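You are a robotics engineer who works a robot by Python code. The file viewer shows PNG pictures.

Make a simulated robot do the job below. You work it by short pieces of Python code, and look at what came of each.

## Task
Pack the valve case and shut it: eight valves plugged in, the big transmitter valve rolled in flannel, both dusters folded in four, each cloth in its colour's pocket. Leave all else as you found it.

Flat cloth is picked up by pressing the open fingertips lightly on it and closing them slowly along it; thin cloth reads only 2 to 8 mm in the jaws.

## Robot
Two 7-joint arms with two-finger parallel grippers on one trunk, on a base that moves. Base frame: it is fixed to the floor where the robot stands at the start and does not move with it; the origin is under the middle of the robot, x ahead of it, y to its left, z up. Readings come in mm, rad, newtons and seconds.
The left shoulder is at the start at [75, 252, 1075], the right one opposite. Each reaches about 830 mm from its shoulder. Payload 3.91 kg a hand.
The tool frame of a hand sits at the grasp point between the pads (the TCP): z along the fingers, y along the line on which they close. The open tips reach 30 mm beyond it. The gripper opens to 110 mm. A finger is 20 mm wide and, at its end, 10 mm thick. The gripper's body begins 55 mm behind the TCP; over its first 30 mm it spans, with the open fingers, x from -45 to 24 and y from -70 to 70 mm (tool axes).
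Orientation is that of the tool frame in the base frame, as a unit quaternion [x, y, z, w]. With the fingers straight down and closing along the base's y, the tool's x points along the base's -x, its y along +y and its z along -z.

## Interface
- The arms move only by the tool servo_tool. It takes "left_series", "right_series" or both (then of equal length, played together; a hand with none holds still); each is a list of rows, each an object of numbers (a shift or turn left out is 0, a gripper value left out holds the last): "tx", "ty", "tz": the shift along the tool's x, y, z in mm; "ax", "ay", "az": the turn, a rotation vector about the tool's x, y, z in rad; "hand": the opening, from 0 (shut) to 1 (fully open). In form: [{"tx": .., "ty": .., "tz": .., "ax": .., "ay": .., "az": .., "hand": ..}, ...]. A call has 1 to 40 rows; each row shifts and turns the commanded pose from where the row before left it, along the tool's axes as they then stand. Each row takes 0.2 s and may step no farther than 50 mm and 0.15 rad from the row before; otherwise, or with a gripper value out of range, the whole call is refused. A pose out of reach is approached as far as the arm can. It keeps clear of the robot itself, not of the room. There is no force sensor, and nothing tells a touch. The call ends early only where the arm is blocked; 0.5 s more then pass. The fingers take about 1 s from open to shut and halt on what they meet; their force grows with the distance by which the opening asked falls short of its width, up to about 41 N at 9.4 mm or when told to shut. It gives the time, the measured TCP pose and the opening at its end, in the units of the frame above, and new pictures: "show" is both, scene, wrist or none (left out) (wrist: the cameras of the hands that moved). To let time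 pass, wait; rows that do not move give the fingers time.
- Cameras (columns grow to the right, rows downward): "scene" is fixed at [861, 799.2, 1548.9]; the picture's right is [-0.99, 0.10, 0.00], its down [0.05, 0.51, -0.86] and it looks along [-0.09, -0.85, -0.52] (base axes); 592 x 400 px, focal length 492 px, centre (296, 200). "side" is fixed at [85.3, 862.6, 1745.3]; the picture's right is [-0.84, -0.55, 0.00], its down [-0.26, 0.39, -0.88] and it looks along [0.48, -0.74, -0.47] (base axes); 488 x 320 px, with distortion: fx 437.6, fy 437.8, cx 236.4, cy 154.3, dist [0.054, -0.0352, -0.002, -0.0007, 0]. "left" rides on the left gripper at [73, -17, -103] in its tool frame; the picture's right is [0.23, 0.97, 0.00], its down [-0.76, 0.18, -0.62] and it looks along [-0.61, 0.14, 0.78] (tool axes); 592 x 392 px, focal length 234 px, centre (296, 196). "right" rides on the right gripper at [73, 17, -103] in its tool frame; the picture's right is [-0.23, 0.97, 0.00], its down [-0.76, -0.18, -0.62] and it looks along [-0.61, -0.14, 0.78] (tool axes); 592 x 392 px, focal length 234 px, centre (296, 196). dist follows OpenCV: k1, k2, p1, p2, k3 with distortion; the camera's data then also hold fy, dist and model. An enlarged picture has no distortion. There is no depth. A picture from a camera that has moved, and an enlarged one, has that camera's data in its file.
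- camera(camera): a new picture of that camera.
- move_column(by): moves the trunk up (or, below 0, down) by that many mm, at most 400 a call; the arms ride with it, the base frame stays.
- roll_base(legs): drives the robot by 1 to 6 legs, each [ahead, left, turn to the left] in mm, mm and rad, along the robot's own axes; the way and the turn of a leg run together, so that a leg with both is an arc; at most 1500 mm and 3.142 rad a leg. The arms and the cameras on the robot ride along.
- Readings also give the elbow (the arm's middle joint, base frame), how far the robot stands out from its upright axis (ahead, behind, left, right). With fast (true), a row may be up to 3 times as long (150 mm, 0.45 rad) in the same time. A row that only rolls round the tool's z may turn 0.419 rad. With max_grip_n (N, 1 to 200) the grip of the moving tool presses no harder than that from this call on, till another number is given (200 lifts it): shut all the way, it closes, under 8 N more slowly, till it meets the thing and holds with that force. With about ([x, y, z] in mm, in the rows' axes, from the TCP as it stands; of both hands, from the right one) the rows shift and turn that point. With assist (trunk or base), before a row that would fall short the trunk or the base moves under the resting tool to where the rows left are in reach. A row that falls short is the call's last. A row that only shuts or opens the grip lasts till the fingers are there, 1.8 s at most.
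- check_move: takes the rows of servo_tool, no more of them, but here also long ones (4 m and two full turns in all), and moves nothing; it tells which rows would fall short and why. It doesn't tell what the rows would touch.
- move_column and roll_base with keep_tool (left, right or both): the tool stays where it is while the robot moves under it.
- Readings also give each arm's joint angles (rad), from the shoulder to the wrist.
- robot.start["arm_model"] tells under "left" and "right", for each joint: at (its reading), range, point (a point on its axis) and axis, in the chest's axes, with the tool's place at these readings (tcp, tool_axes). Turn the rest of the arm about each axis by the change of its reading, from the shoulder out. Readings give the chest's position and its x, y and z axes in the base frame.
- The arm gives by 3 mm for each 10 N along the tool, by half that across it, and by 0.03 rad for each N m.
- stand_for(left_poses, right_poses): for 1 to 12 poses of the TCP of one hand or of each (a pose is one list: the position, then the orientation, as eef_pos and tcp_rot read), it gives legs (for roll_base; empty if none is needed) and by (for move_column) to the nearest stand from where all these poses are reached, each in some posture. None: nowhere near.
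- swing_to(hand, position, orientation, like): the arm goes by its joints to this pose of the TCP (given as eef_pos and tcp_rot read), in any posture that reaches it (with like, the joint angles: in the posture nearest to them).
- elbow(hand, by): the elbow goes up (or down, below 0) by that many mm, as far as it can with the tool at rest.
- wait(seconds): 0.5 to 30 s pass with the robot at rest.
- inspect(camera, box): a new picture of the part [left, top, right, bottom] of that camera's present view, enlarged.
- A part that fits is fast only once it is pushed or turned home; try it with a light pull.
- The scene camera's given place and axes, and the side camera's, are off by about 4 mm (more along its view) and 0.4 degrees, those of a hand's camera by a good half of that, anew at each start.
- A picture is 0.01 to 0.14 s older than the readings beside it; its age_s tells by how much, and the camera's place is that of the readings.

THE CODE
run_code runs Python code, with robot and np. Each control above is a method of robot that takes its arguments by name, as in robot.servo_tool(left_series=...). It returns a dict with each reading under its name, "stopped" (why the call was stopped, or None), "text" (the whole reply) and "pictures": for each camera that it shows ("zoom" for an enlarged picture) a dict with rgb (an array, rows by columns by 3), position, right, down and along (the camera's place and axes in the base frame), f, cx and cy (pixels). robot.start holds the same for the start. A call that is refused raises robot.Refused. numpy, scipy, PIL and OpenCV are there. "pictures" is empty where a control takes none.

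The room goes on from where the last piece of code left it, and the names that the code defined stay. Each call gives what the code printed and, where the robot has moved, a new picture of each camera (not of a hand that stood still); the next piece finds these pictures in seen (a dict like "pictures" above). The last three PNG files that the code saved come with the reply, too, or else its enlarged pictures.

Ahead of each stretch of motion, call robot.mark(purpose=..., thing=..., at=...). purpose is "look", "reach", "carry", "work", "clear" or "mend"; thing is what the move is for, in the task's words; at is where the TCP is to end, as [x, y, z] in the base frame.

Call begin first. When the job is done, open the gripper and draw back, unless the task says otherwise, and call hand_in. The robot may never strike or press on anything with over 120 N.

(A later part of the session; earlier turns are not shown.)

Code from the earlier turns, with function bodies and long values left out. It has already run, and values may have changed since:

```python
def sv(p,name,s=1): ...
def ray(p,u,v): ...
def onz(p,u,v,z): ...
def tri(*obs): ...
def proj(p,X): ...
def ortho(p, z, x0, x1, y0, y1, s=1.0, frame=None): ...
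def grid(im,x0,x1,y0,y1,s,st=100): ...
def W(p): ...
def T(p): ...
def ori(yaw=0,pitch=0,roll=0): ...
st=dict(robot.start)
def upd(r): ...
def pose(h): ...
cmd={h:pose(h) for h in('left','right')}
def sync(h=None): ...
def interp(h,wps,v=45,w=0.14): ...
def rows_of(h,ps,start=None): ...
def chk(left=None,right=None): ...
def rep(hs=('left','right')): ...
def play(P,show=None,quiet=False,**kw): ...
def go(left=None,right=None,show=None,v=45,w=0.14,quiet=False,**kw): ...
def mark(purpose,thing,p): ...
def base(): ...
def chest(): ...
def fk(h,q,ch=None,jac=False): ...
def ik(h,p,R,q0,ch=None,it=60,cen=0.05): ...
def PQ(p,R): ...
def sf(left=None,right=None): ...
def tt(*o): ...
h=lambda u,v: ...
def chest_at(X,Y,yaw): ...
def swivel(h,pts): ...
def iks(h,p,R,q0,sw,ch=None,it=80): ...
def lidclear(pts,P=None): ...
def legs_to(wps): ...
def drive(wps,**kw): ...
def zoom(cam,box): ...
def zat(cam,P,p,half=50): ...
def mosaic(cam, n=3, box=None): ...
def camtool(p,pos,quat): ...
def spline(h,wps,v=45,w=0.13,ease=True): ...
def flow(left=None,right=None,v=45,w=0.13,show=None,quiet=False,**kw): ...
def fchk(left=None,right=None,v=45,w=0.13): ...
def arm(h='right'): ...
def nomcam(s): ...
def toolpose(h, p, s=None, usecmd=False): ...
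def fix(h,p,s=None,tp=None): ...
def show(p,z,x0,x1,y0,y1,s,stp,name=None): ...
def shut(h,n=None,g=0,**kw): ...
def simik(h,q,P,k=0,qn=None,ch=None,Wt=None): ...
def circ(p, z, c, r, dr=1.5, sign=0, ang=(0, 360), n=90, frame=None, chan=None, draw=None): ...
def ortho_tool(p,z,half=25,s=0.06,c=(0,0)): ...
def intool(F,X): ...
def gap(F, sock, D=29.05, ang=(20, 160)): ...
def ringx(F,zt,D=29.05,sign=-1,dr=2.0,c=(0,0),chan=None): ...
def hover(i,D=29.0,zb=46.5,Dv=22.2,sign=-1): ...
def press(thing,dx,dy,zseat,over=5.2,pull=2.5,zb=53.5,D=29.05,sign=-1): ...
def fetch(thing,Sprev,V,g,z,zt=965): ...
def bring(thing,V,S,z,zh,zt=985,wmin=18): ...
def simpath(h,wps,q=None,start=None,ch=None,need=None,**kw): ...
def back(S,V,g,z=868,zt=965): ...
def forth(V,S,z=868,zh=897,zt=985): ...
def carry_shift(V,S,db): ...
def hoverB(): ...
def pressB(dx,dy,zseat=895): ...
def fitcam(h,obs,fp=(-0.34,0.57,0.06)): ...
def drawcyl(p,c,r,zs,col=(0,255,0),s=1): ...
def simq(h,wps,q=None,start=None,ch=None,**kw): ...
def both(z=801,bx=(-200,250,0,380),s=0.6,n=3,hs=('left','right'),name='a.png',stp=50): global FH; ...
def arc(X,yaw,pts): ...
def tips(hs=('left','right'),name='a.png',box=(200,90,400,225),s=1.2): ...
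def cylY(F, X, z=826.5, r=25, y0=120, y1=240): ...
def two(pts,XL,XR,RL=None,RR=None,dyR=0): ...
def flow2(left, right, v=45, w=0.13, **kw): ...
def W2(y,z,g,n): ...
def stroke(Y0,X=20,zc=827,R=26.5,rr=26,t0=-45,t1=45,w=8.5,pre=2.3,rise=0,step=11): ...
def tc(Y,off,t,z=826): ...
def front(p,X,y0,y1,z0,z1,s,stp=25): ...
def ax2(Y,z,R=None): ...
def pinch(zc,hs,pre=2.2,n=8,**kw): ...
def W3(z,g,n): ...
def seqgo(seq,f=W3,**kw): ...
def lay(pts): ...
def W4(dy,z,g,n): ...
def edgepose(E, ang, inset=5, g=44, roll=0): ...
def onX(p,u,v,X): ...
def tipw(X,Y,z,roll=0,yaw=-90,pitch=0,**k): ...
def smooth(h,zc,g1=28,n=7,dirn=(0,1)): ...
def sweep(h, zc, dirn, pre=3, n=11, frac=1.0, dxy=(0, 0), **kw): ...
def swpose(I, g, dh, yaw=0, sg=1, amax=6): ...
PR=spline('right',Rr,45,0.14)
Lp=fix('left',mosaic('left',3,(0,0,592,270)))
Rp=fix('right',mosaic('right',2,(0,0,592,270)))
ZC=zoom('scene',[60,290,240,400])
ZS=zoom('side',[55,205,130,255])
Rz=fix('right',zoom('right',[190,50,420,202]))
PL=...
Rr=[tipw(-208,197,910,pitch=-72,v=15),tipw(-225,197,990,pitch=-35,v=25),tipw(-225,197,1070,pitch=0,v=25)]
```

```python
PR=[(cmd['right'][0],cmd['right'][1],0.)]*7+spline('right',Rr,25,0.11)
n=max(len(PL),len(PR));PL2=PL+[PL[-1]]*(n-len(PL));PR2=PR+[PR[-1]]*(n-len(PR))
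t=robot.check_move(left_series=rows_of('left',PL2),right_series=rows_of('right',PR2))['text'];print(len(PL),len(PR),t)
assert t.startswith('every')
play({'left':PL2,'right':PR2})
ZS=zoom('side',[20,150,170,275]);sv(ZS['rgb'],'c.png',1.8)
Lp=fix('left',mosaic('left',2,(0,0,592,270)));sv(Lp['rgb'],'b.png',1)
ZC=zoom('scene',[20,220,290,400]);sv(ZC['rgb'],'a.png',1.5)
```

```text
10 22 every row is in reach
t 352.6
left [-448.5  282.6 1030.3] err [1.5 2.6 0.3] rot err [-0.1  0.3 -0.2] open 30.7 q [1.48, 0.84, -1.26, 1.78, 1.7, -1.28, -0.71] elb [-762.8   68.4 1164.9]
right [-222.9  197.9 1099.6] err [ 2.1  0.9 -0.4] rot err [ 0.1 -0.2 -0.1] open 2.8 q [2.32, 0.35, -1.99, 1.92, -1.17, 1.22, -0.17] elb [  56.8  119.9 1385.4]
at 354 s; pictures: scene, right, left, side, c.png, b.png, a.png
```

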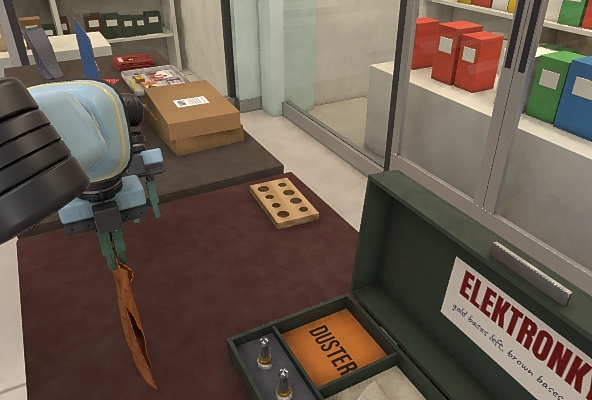

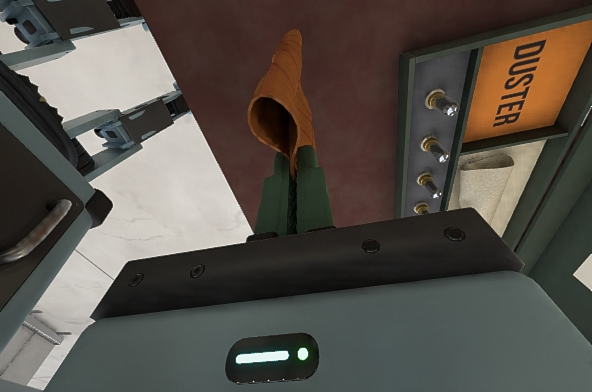

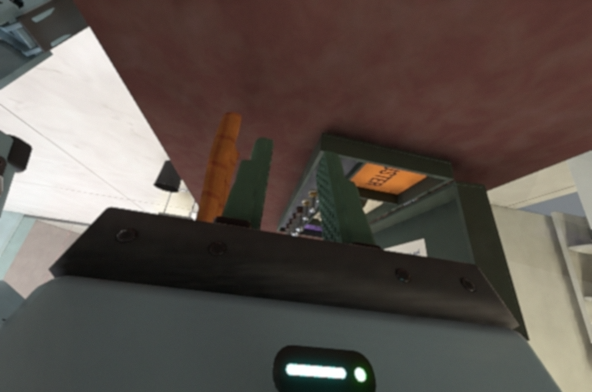

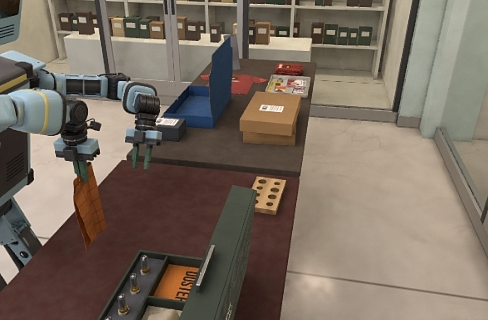

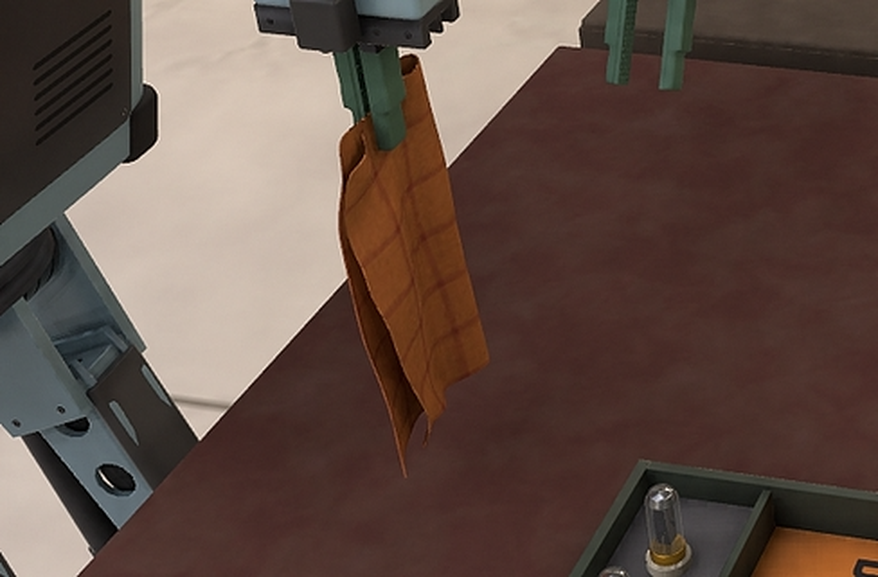

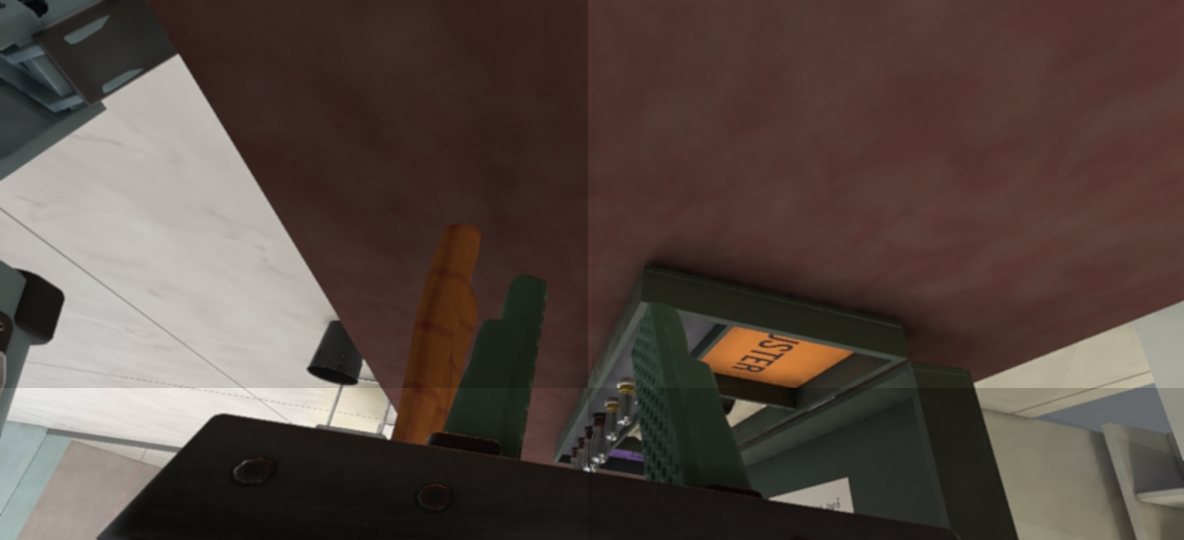

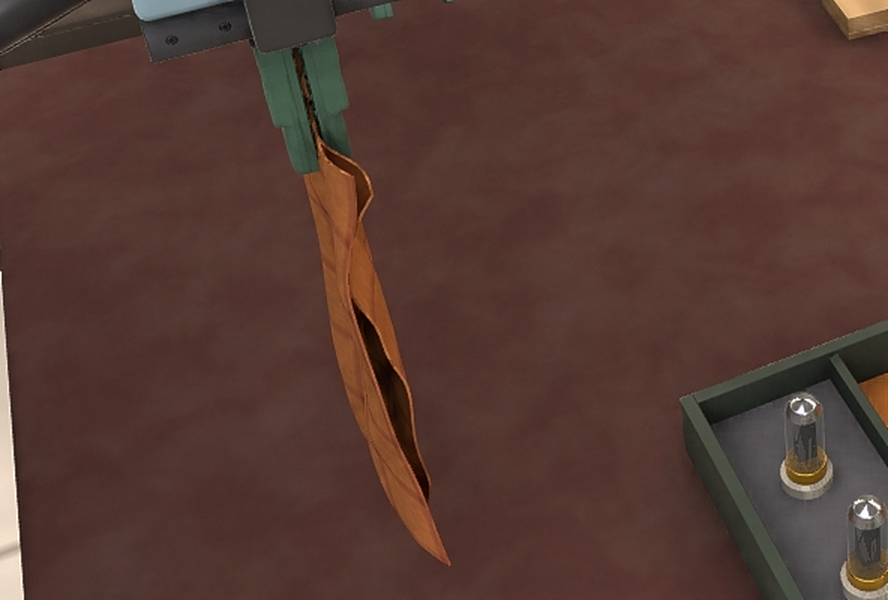

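```python
Rp=fix('right',mosaic('right',3,(150,0,592,270)));sv(Rp['rgb'],'a.png',1)
print('lower free corner',tt((ZS,405/1.8,477/1.8),(ZC,449/1.5,566/1.5)))
print('top free corner',tt((ZS,425/1.8,444/1.8),(ZC,430/1.5,497/1.5)))
print('crease bottom',tt((ZS,489/1.8,362/1.8),(Lp,465,226)))
print('top end free',tt((ZS,340/1.8,205/1.8),(ZC,355/1.5,178/1.5)))
sv(np.hstack([show(Rp,847,-240,20,340,660,0.5,25),show(Rp,810,-240,20,340,660,0.5,25)]),'b.png')
ps=[tipw(-185,536,1130,yaw=0),tipw(-75,536,860,yaw=0,roll=-25),tipw(-175,536,830,yaw=0,roll=40)]
print(sf(right=[(w['p'],w['R']) for w in ps]))
```

```text
lower free corner (array([-164.5,  207.1,  845.5]), [0.3, 0.3])
top free corner (array([-198.6,  207.1,  852.7]), [5.5, 5.5])
crease bottom (array([-280.8,  206.9,  855.4]), [4.4, 4.4])
top end free (array([-169. ,  204.7, 1077.2]), [16.7, 16.7])
([[75.0, 75.0, 0.0], [0.0, 0.0, 0.524]], -100.0, array([-358.1, -113.9,   30. ]))
at 354 s; pictures: scene, side, a.png, b.png
```

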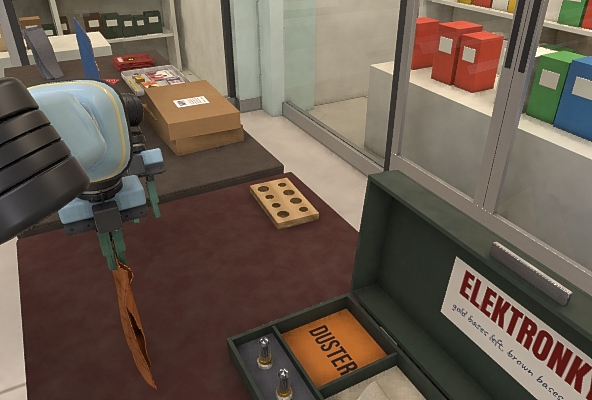

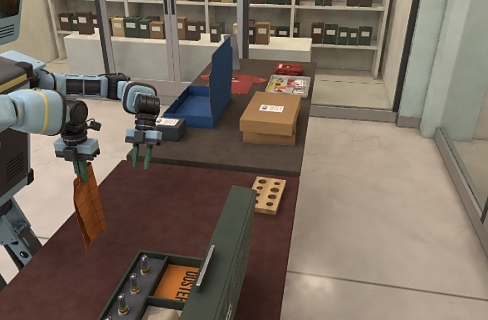

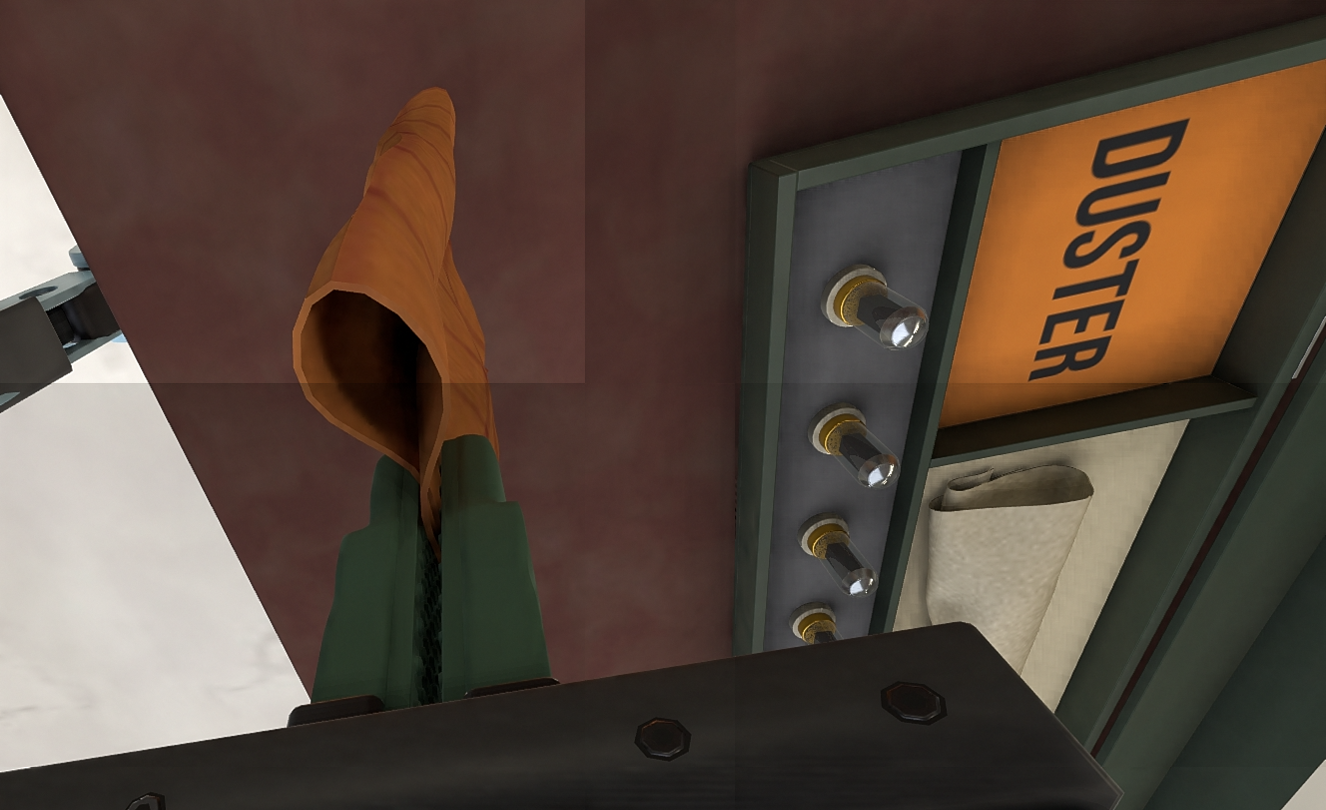

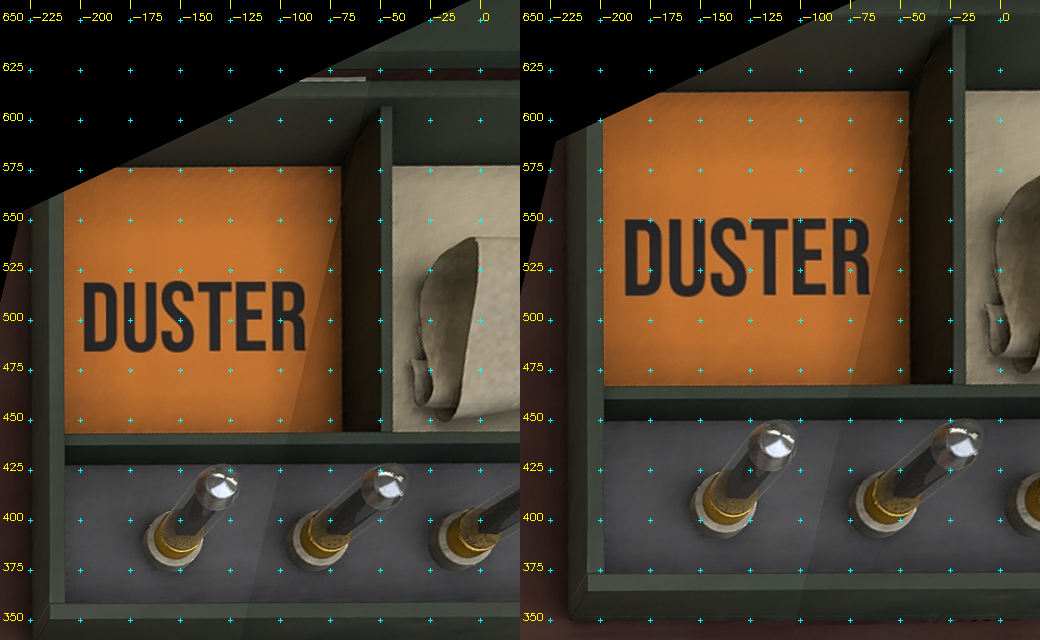

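```python
def shifted(wps,d): return [dict(w,p=np.array(w['p'])-[d[0],d[1],0]) for w in wps]
YP=531
lay=[tipw(-178,YP,1125,yaw=0),tipw(-178,YP,1032,yaw=0),tipw(-150,YP,1000,yaw=0,roll=-10),tipw(-90,YP,915,yaw=0,roll=-25),tipw(-62,YP,870,yaw=0,roll=-15),tipw(-100,YP,862,yaw=0,roll=20),tipw(-168,YP,835,yaw=0,roll=40)]
b=base()
for tgt in[(-350,-65),(-330,-80),(-283,-65),(-283,-80)]:
    d=np.array(tgt)-b[:2];print(tgt);fchk(right=shifted(lay,d))
print(st['stands out'])
```

```text
(-350, -65)
28 rows: right hand would fall short: row 28 (row 28: the arm is stretched; short by 16.0 mm and 0.052 rad; the last pose is in reach with the trunk moved by -100.0 mm; with assist the robot looks for a place from which the rows are in reach)
(-330, -80)
28 rows: right hand would fall short: row 27, 28 (row 27: the arm is stretched; short by 25.0 mm and 0.087 rad; the last pose is in reach with the trunk moved by -150.0 mm; with assist the robot looks for a place from which the rows are in reach)
(-283, -65)
28 rows: right hand would fall short: row 27, 28 (row 27: the arm is stretched; short by 26.0 mm and 0.105 rad; the last pose is in reach with the trunk moved by -150.0 mm; with assist the robot looks for a place from which the rows are in reach)
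(-283, -80)
28 rows: right hand would fall short: row 26, 27, 28 (row 26: the arm is stretched; short by 9.0 mm and 0.052 rad; the last pose is in reach with the trunk moved by -100.0 mm; with assist the robot looks for a place from which the rows are in reach)
[527.0, 280.0, 556.0, 407.0]
at 354 s; pictures: scene, side
```

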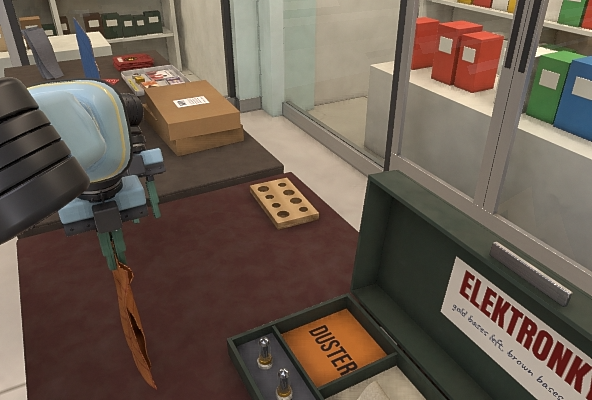

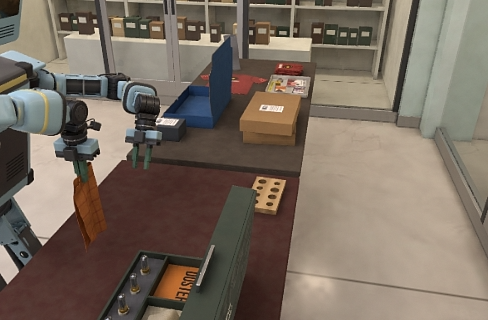

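```python
lay[-1]=tipw(-168,YP,835,yaw=0,roll=35)
for tgt in[(-400,-60),(-380,-58),(-430,-60)]:
    d=np.array(tgt)-b[:2];print(tgt);fchk(right=shifted(lay,d))
```

```text
(-400, -60)
28 rows: every row is in reach
(-380, -58)
28 rows: every row is in reach
(-430, -60)
28 rows: right hand would fall short: row 19, 20 (row 19: joint 7 at its end (1 is at the shoulder); short by 8.0 mm and 0.017 rad; another posture of the arm reaches the last pose; with assist the robot looks for a place from which the rows are in reach)
at 354 s; pictures: scene, side
```

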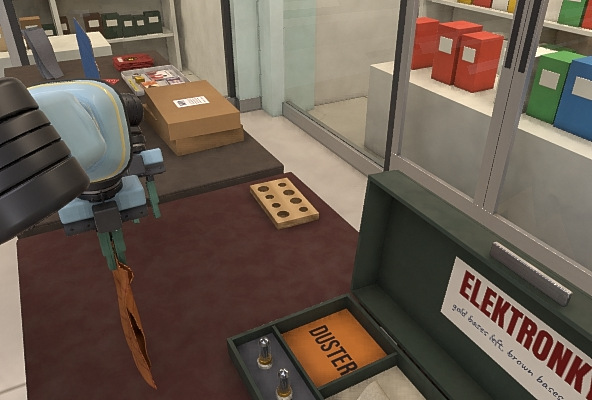

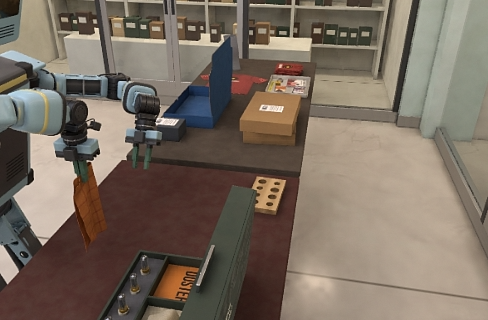

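```python
mark('carry','orange duster',[-178,YP,1110])
drive([(-378,-58,0)]);rep()
Rr=[tipw(-280,400,1112,yaw=-55),tipw(-205,505,1115,yaw=-12),tipw(-170,YP,1095,yaw=0,v=20),tipw(-168,YP,1062,yaw=0,v=15)]
assert fchk(right=Rr+lay[2:])
flow(right=Rr,v=26,w=0.11)
ZC=zoom('scene',[200,170,470,400]);sv(ZC['rgb'],'a.png',1.5)
ZS=zoom('side',[110,170,260,320]);sv(ZS['rgb'],'c.png',1.8)
Rp=fix('right',mosaic('right',2,(0,0,592,270)));sv(Rp['rgb'],'b.png',1)
```

```text
t 356.3 base [-378.   -58.4    0. ] stopped None out [528.0, 280.0, 557.0, 406.0]
left [-544.2  411.9 1028.6] err [0. 0. 0.] rot err [0. 0. 0.] open 30.7 q [1.48, 0.84, -1.26, 1.78, 1.7, -1.28, -0.71] elb [-858.3  196.9 1168. ]
right [-321.5  329.5 1100. ] err [0. 0. 0.] rot err [0. 0. 0.] open 2.8 q [2.32, 0.35, -1.99, 1.92, -1.17, 1.22, -0.17] elb [ -36.9  255.2 1385.2]
29 rows: every row is in reach
t 360.9
right [-167.6  530.7 1090.8] err [ 0.4 -0.3 -1.2] rot err [0.  0.  0.2] open 2.8 q [2.01, 0.46, -1.83, 1.16, -1.33, 1.5, -2.48] elb [  -2.8  269.4 1295.4]
at 362 s; pictures: scene, right, left, side, a.png, c.png, b.png
```

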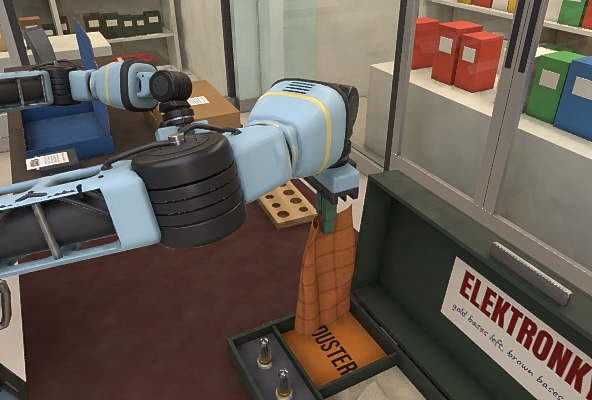

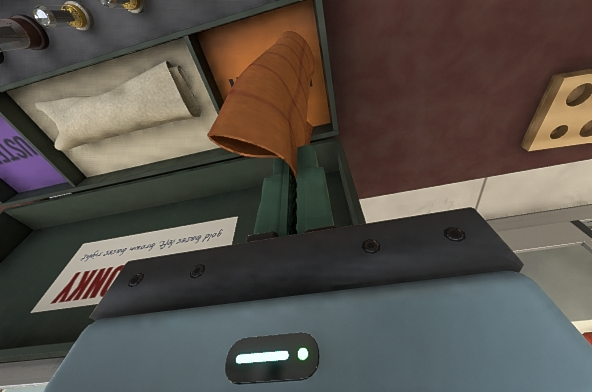

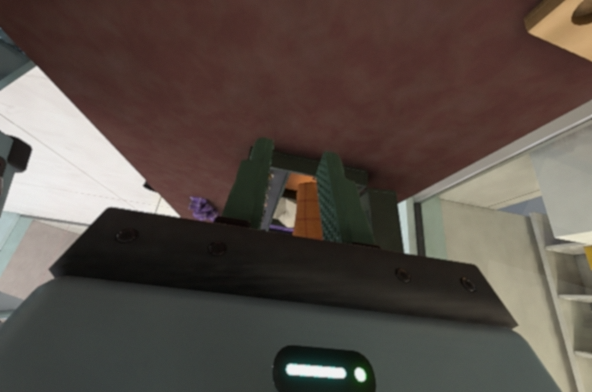

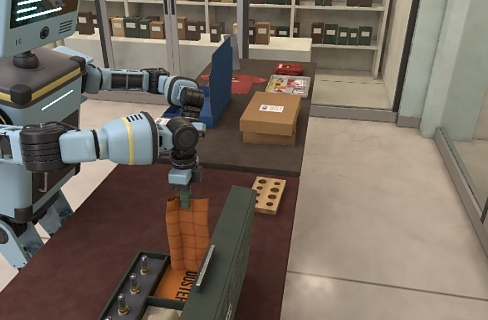

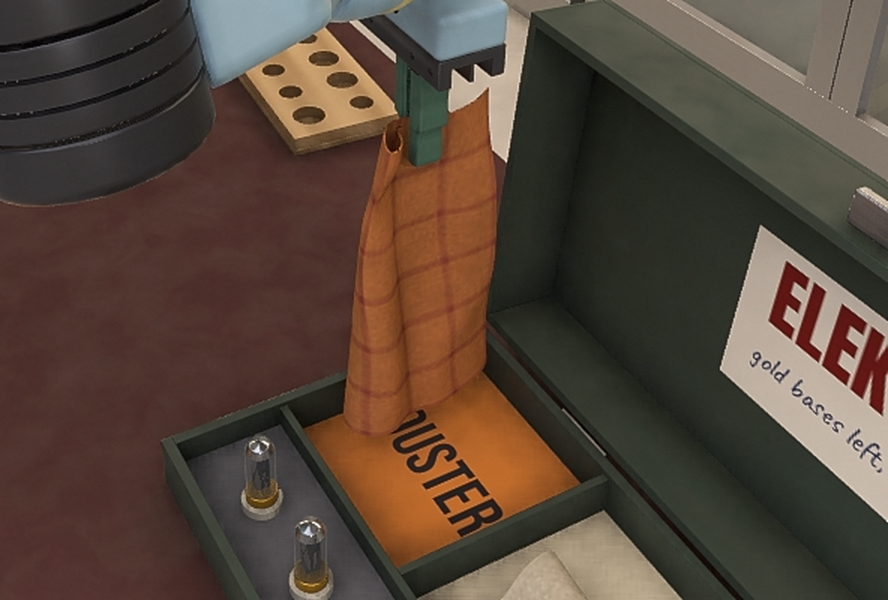

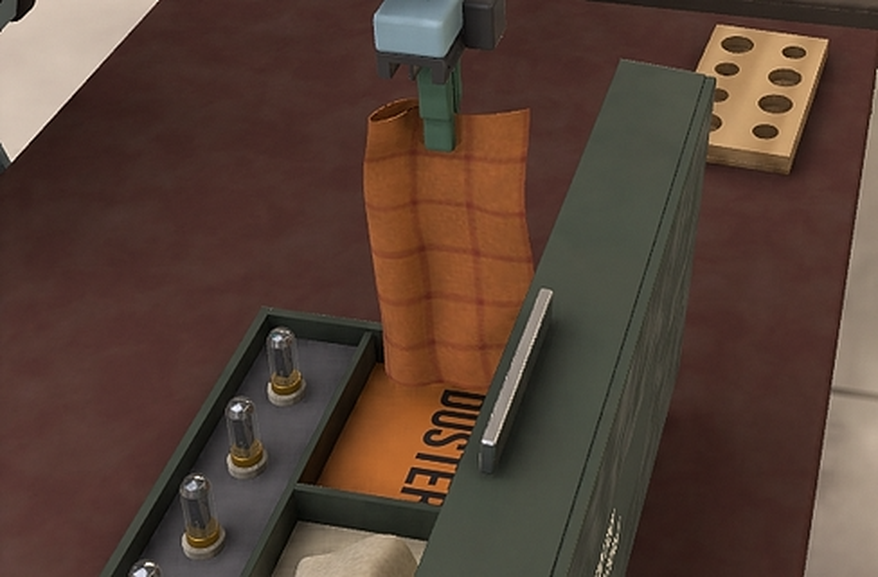

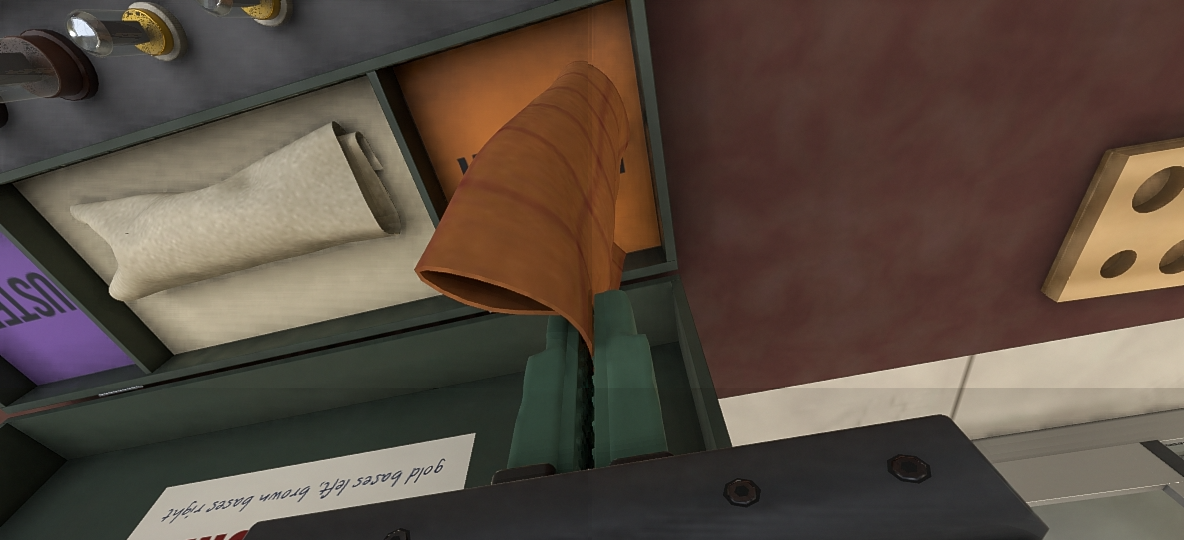

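```python
mark('work','orange duster',[-78,YP,925])
Rr=[tipw(-168,YP,1036,yaw=0),tipw(-135,YP,1012,yaw=0),tipw(-98,YP,960,yaw=0),tipw(-78,YP,897,yaw=0)]
flow(right=Rr,v=14)
def look3():
    global ZC,ZS,Rp
    ZC=zoom('scene',[255,270,450,400]);sv(ZC['rgb'],'a.png',1.5)
    ZS=zoom('side',[125,235,230,305]);sv(ZS['rgb'],'c.png',1.8)
    Rp=fix('right',mosaic('right',2,(0,0,592,270)));sv(Rp['rgb'],'b.png',1)
look3()
```

```text
t 366.0
right [-78.4 531.7 926.3] err [-0.4  0.7 -0.7] rot err [0.  0.  0.2] open 2.8 q [1.76, 0.58, -1.91, 1.09, -1.43, 1.24, -2.65] elb [  33.1  259.8 1211.9]
at 366 s; pictures: scene, right, side, a.png, c.png, b.png
```

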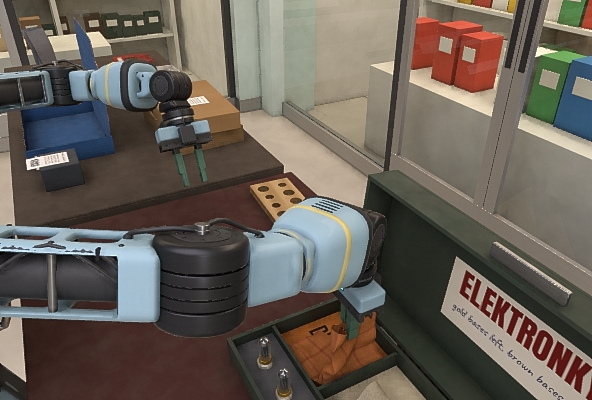

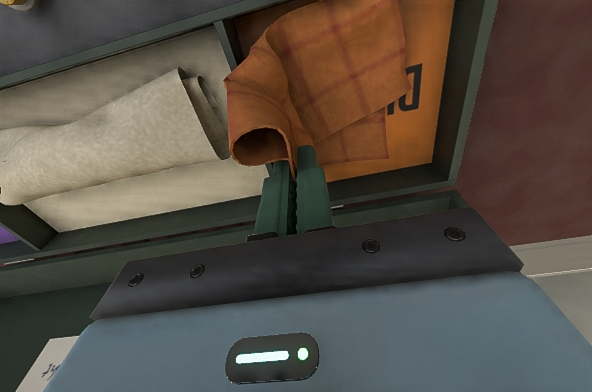

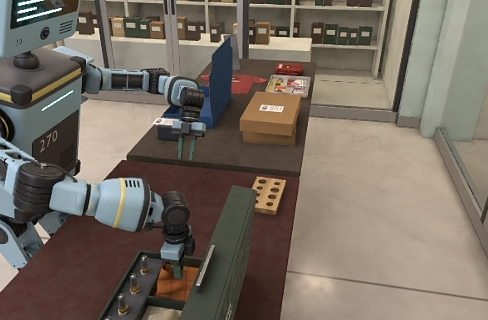

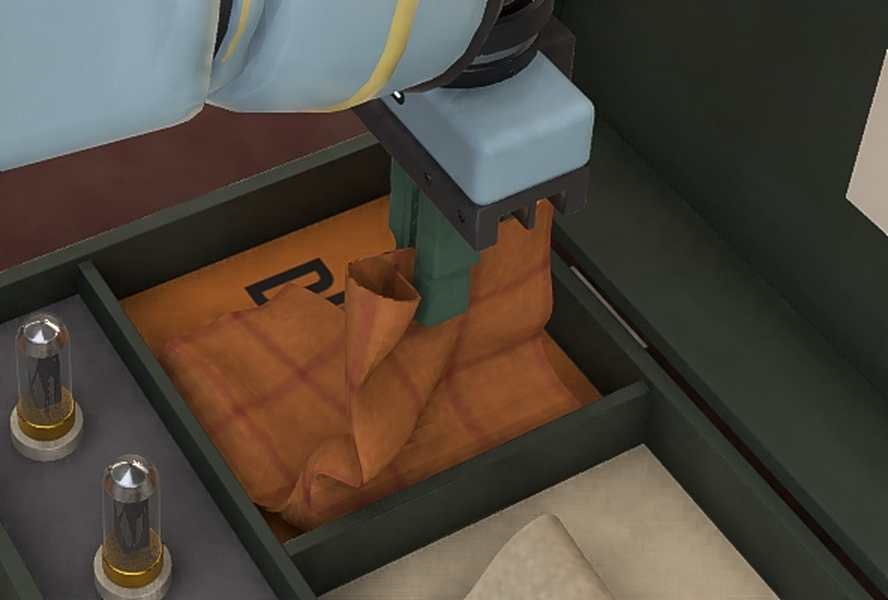

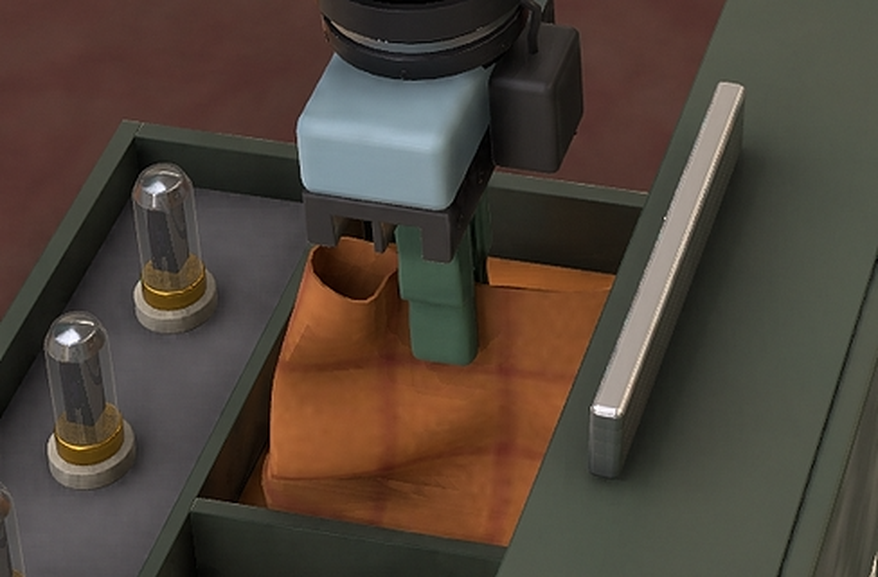

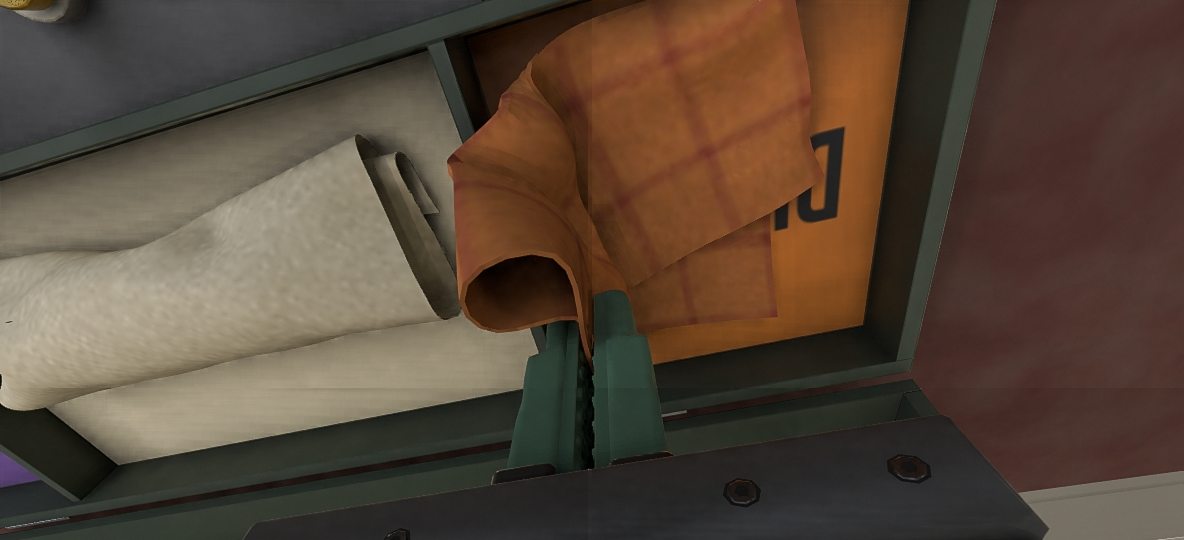

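```python
Rp=fix('right',mosaic('right',3,(150,0,592,270)))
sv(np.hstack([show(Rp,813,-230,-20,430,640,0.33,25),show(ZC,813,-230,-20,430,640,0.33,25)]),'a.png')
rep()
for yaw,pit in[(-90,35),(-70,35),(-60,40),(-90,45)]:
    w=[tipw(-300,470,960,yaw=yaw,pitch=pit,g=0),tipw(-158,525,830,yaw=yaw,pitch=pit),tipw(-158,525,813,yaw=yaw,pitch=pit),tipw(-150,570,813,yaw=yaw,pitch=pit)]
    print(yaw,pit);fchk(left=w)
```

```text
left [-545.5  413.1 1029.4] err [-1.3  1.1  0.8] rot err [0. 0. 0.] open 30.7 q [1.48, 0.84, -1.26, 1.78, 1.7, -1.28, -0.71] elb [-859.   197.4 1167.6]
right [-78.4 531.7 926.3] err [-0.4  0.7 -0.7] rot err [0.  0.  0.2] open 2.8 q [1.76, 0.58, -1.91, 1.09, -1.43, 1.24, -2.65] elb [  33.1  259.8 1211.9]
-90 35
13 rows: left hand would fall short: row 10, 11, 12, 13 (row 10: the arm is stretched; short by 43.0 mm and 0.0 rad; no clear posture reaches the last pose from here; it does with the base 100.0 mm ahead and 0.0 to the left and the trunk moved by -150.0; with assist the robot looks for a place from which the rows are in reach)
-70 35
13 rows: left hand would fall short: row 10, 11, 12, 13 (row 10: the arm would meet the robot's body; short by 9.0 mm and 0.0 rad; the last pose is in reach with the trunk moved by -250.0 mm; with assist the robot looks for a place from which the rows are in reach)
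-60 40
13 rows: left hand would fall short: row 11, 12, 13 (row 11: the arm would meet the robot's body; short by 24.0 mm and 0.0 rad; the last pose is in reach with the trunk moved by -200.0 mm; with assist the robot looks for a place from which the rows are in reach)
-90 45
13 rows: left hand would fall short: row 10, 11, 12, 13 (row 10: the arm would meet the robot's body; short by 34.0 mm and 0.0 rad; the last pose is in reach with the trunk moved by -250.0 mm; with assist the robot looks for a place from which the rows are in reach)
at 366 s; pictures: scene, side, a.png
```

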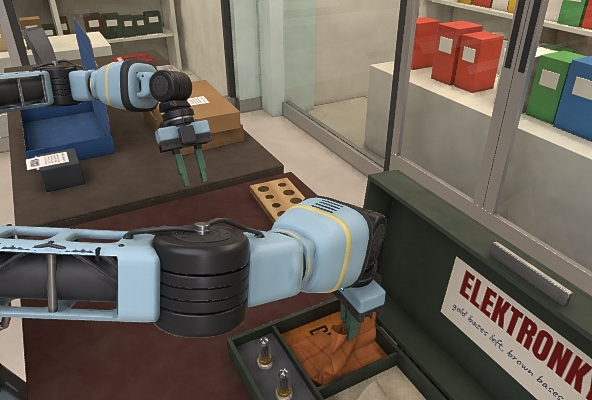

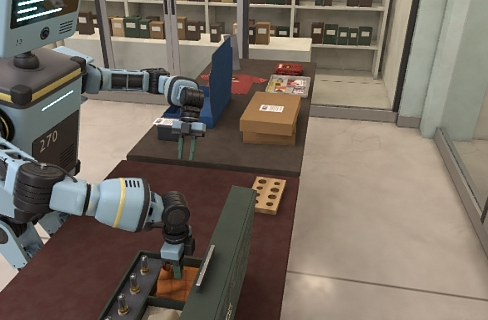

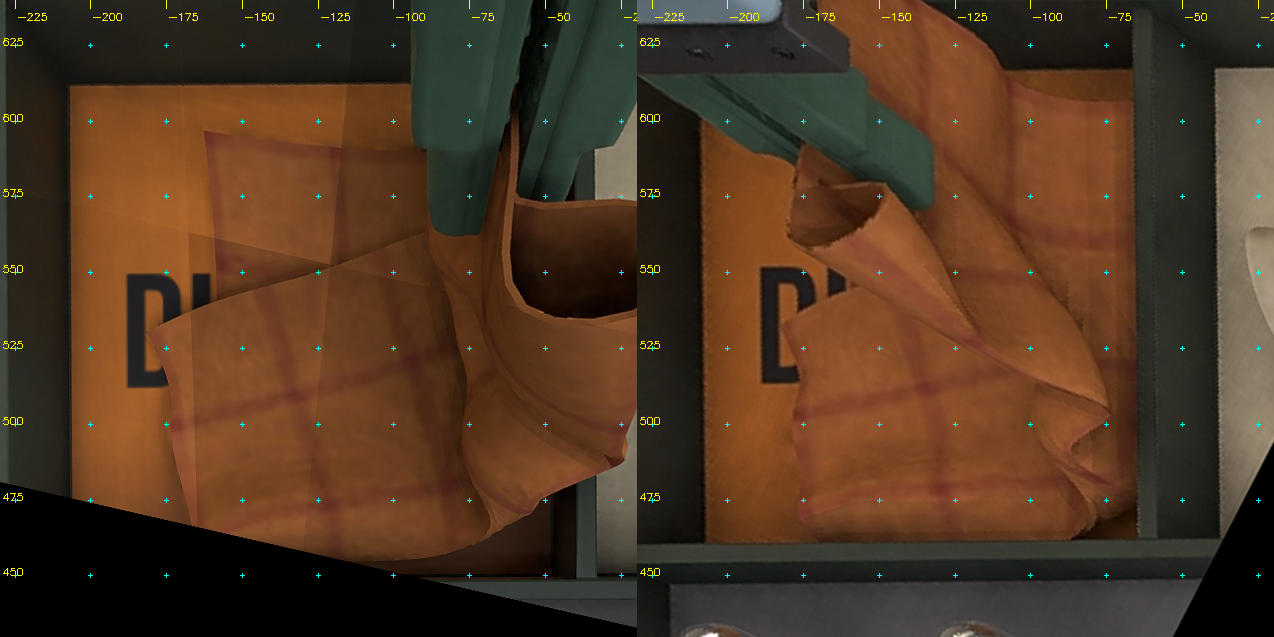

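```python
b=base()
def chk_from(tgt,left=None,right=None):
    # as if the base stood at tgt with the arms in their present posture
    d=np.array(tgt)-b[:2]
    return fchk(left=left and shifted(left,d),right=right and shifted(right,d))
for tgt in[(-290,-54),(-250,-54),(-210,-54)]:
  for yaw,pit in[(-65,30),(-45,30)]:
    w=[tipw(-260,470,930,yaw=yaw,pitch=pit,g=0),tipw(-155,525,835,yaw=yaw,pitch=pit),tipw(-155,525,817,yaw=yaw,pitch=pit),tipw(-140,585,817,yaw=yaw,pitch=pit)]
    print(tgt,yaw,pit,end=' ');chk_from(tgt,left=w,right=[tipw(-78,YP,897,yaw=0)])
  print('  right end',end=' ');chk_from(tgt,right=[tipw(-78,YP,897,yaw=0),tipw(-90,YP,865,yaw=0,roll=10),tipw(-140,YP,838,yaw=0,roll=25)])
```

```text
(-290, -54) -65 30 11 rows: left hand would fall short: row 10, 11 (row 10: the arm is stretched; short by 24.0 mm and 0.0 rad; the last pose is in reach with the trunk moved by -200.0 mm; with assist the robot looks for a place from which the rows are in reach)
(-290, -54) -45 30 13 rows: left hand would fall short: row 12, 13 (row 12: the arm would meet the robot's body; short by 11.0 mm and 0.0 rad; the last pose is in reach with the trunk moved by -150.0 mm; with assist the robot looks for a place from which the rows are in reach)
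  right end 7 rows: every row is in reach
(-250, -54) -65 30 11 rows: left hand would fall short: row 10, 11 (row 10: the arm is stretched; short by 5.0 mm and 0.0 rad; the last pose is in reach with the trunk moved by -150.0 mm; with assist the robot looks for a place from which the rows are in reach)
(-250, -54) -45 30 13 rows: left hand would fall short: row 13 (row 13: the arm is stretched; short by 10.0 mm and 0.0 rad; the last pose is in reach with the trunk moved by -100.0 mm; with assist the robot looks for a place from which the rows are in reach)
  right end 8 rows: every row is in reach
(-210, -54) -65 30 10 rows: left hand would fall short: row 10 (row 10: the arm is stretched; short by 10.0 mm and 0.0 rad; the last pose is in reach with the trunk moved by -100.0 mm; with assist the robot looks for a place from which the rows are in reach)
(-210, -54) -45 30 13 rows: every row is in reach
  right end 9 rows: right hand would fall short: row 9 (row 9: the arm is stretched; short by 16.0 mm and 0.052 rad; the last pose is in reach with the trunk moved by -100.0 mm; with assist the robot looks for a place from which the rows are in reach)
at 366 s; pictures: scene, side
```

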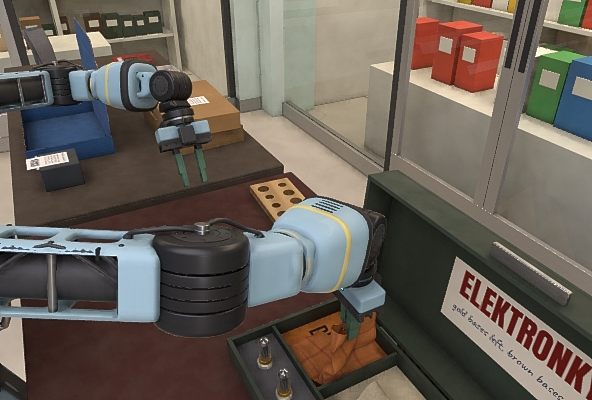

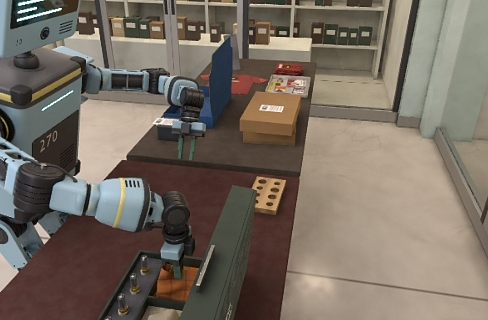

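```python
def tw(P,R,**k): return dict(p=np.array(P,float)-30*R[:,2],R=R,**k)
def clear(w,h='left'):
    # least gaps of the hand's body and camera to valve 1/2 and to the case's walls
    R=w['R'];p=w['p'];pts=[]
    for x in np.linspace(-45,24,6):
        for y in np.linspace(-70,70,12):
            for z in(-55,-70,-85,-120): pts.append([x,y,z])
    cy=-17 if h=='left' else 17
    for dx in(-22,0,22):
        for dy in(-22,0,22):
            for dz in(-25,0,15): pts.append([73+dx,cy+dy,-103+dz])
    Q=p+np.array(pts)@R.T
    dv=min(np.min(np.linalg.norm(np.c_[Q[:,0]-vx,Q[:,1]-400,np.maximum(0,Q[:,2]-873)],axis=1))-13 for vx in(-150,-72))
    m=(Q[:,0]>-215)&(Q[:,1]>350)
    return round(dv),round(Q[m,2].min()-847) if m.any() else None,round(Q[:,2].min()-800)
for tgt in[(-378,-58),(-290,-54),(-260,-54)]:
  for a in[(0,15,30),(0,20,30),(-65,30,0),(-20,22,22)]:
    R=ori(*a)
    w=[tw([-260,470,930],R,g=0),tw([-155,508,835],R),tw([-155,508,817],R),tw([-142,562,817],R)]
    print(tgt,a,clear(w[2]),end=' ');chk_from(tgt,left=w,right=[tipw(-78,YP,897,yaw=0)])
```

```text
(-378, -58) (0, 15, 30) (37, 26, 48) 18 rows: left hand would fall short: row 15, 16, 17, 18 (row 15: the arm would meet the robot's body; short by 4.0 mm and 0.0 rad; no clear posture reaches the last pose from here; it does with the base 100.0 mm ahead and 0.0 to the left and the trunk moved by -150.0; with assist the robot looks for a place from which the rows are in reach)
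(-378, -58) (0, 20, 30) (32, 22, 45) 18 rows: left hand would fall short: row 16, 17, 18 (row 16: the arm would meet the robot's body; short by 31.0 mm and 0.0 rad; the last pose is in reach with the trunk moved by -150.0 mm; with assist the robot looks for a place from which the rows are in reach)
(-378, -58) (-65, 30, 0) (21, 32, 72) 13 rows: left hand would fall short: row 10, 11, 12, 13 (row 10: the arm would meet the robot's body; short by 14.0 mm and 0.0 rad; no clear posture reaches the last pose from here; it does with the base 100.0 mm ahead and 0.0 to the left and the trunk moved by -150.0; with assist the robot looks for a place from which the rows are in reach)
(-378, -58) (-20, 22, 22) (38, 32, 57) 15 rows: left hand would fall short: row 12, 13, 14, 15 (row 12: the arm would meet the robot's body; short by 11.0 mm and 0.0 rad; no clear posture reaches the last pose from here; it does with the base 100.0 mm ahead and 0.0 to the left and the trunk moved by -150.0; with assist the robot looks for a place from which the rows are in reach)
(-290, -54) (0, 15, 30) (37, 26, 48) 18 rows: left hand would fall short: row 18 (row 18: the arm is stretched; short by 19.0 mm and 0.0 rad; the last pose is in reach with the trunk moved by -100.0 mm; with assist the robot looks for a place from which the rows are in reach)
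(-290, -54) (0, 20, 30) (32, 22, 45) 18 rows: left hand would fall short: row 18 (row 18: the arm is stretched; short by 8.0 mm and 0.0 rad; the last pose is in reach with the trunk moved by -100.0 mm; with assist the robot looks for a place from which the rows are in reach)
(-290, -54) (-65, 30, 0) (21, 32, 72) 11 rows: left hand would fall short: row 10, 11 (row 10: the arm would meet the robot's body; short by 3.0 mm and 0.0 rad; the last pose is in reach with the trunk moved by -150.0 mm; with assist the robot looks for a place from which the rows are in reach)
(-290, -54) (-20, 22, 22) (38, 32, 57) 15 rows: left hand would fall short: row 14, 15 (row 14: the arm is stretched; short by 4.0 mm and 0.0 rad; the last pose is in reach with the trunk moved by -150.0 mm; with assist the robot looks for a place from which the rows are in reach)
(-260, -54) (0, 15, 30) (37, 26, 48) 18 rows: left hand would fall short: row 18 (row 18: the arm is stretched; short by 4.0 mm and 0.0 rad; the last pose is in reach with the trunk moved by -100.0 mm; with assist the robot looks for a place from which the rows are in reach)
(-260, -54) (0, 20, 30) (32, 22, 45) 18 rows: every row is in reach
(-260, -54) (-65, 30, 0) (21, 32, 72) 11 rows: left hand would fall short: row 11 (row 11: the arm is stretched; short by 9.0 mm and 0.0 rad; the last pose is in reach with the trunk moved by -100.0 mm; with assist the robot looks for a place from which the rows are in reach)
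(-260, -54) (-20, 22, 22) (38, 32, 57) 15 rows: left hand would fall short: row 15 (row 15: the arm is stretched; short by 10.0 mm and 0.0 rad; the last pose is in reach with the trunk moved by -100.0 mm; with assist the robot looks for a place from which the rows are in reach)
at 366 s; pictures: scene, side
```

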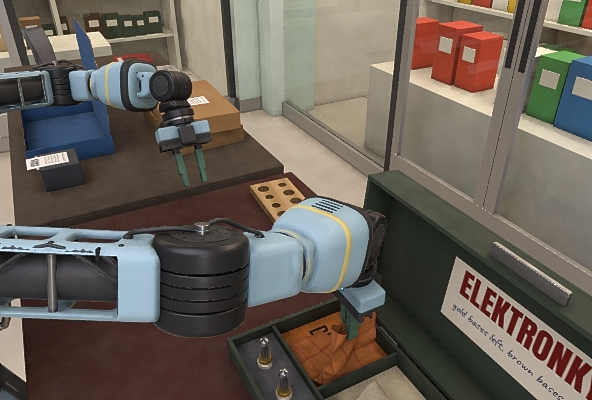

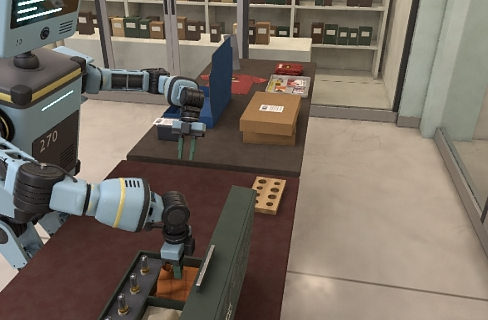

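```python
mark('mend','orange duster',[-165,500,860])
drive([(-250,-54,0)],keep_tool='right');rep()
RL=ori(-15,25,22)
w=[tw([-235,465,925],ori(-35,25,15),g=0),tw([-165,505,880],RL),tw([-154,510,832],RL,v=12)]
w2=[tw([-154,510,817],RL),tw([-141,566,817],RL)]
print([clear(x) for x in w+w2])
ok=fchk(left=w+w2)
if ok:
    flow(left=w,v=30,w=0.14)
    look3();Lp=fix('left',mosaic('left',2,(0,0,592,270)));sv(Lp['rgb'],'c.png',1)
```

```text
t 369.2 base [-252.5  -56.6   -0.1] stopped None out [638.0, 280.0, 556.0, 419.0]
left [-415.9  415.9 1030.1] err [0. 0. 0.] rot err [0. 0. 0.] open 30.7 q [1.48, 0.84, -1.26, 1.78, 1.7, -1.28, -0.71] elb [-729.2  201.6 1169.5]
right [-78.1 532.1 926.1] err [0. 0. 0.] rot err [0. 0. 0.] open 2.8 q [1.76, 0.35, -1.92, 1.08, -1.43, 1.24, -2.43] elb [  94.3  292.  1215.2]
[(145, 176, 173), (83, 96, 118), (45, 44, 70), (36, 29, 55), (38, 20, 55)]
17 rows: every row is in reach
t 372.8
left [-168.7  502.6  856.9] err [-0.8  1.1 -0.3] rot err [0.  0.1 0.1] open 0.0 q [1.28, 0.07, -1.4, 1.07, 1.07, -0.86, 0.63] elb [-495.4  260.2 1073.6]
at 373 s; pictures: scene, left, side, a.png, b.png, c.png
```

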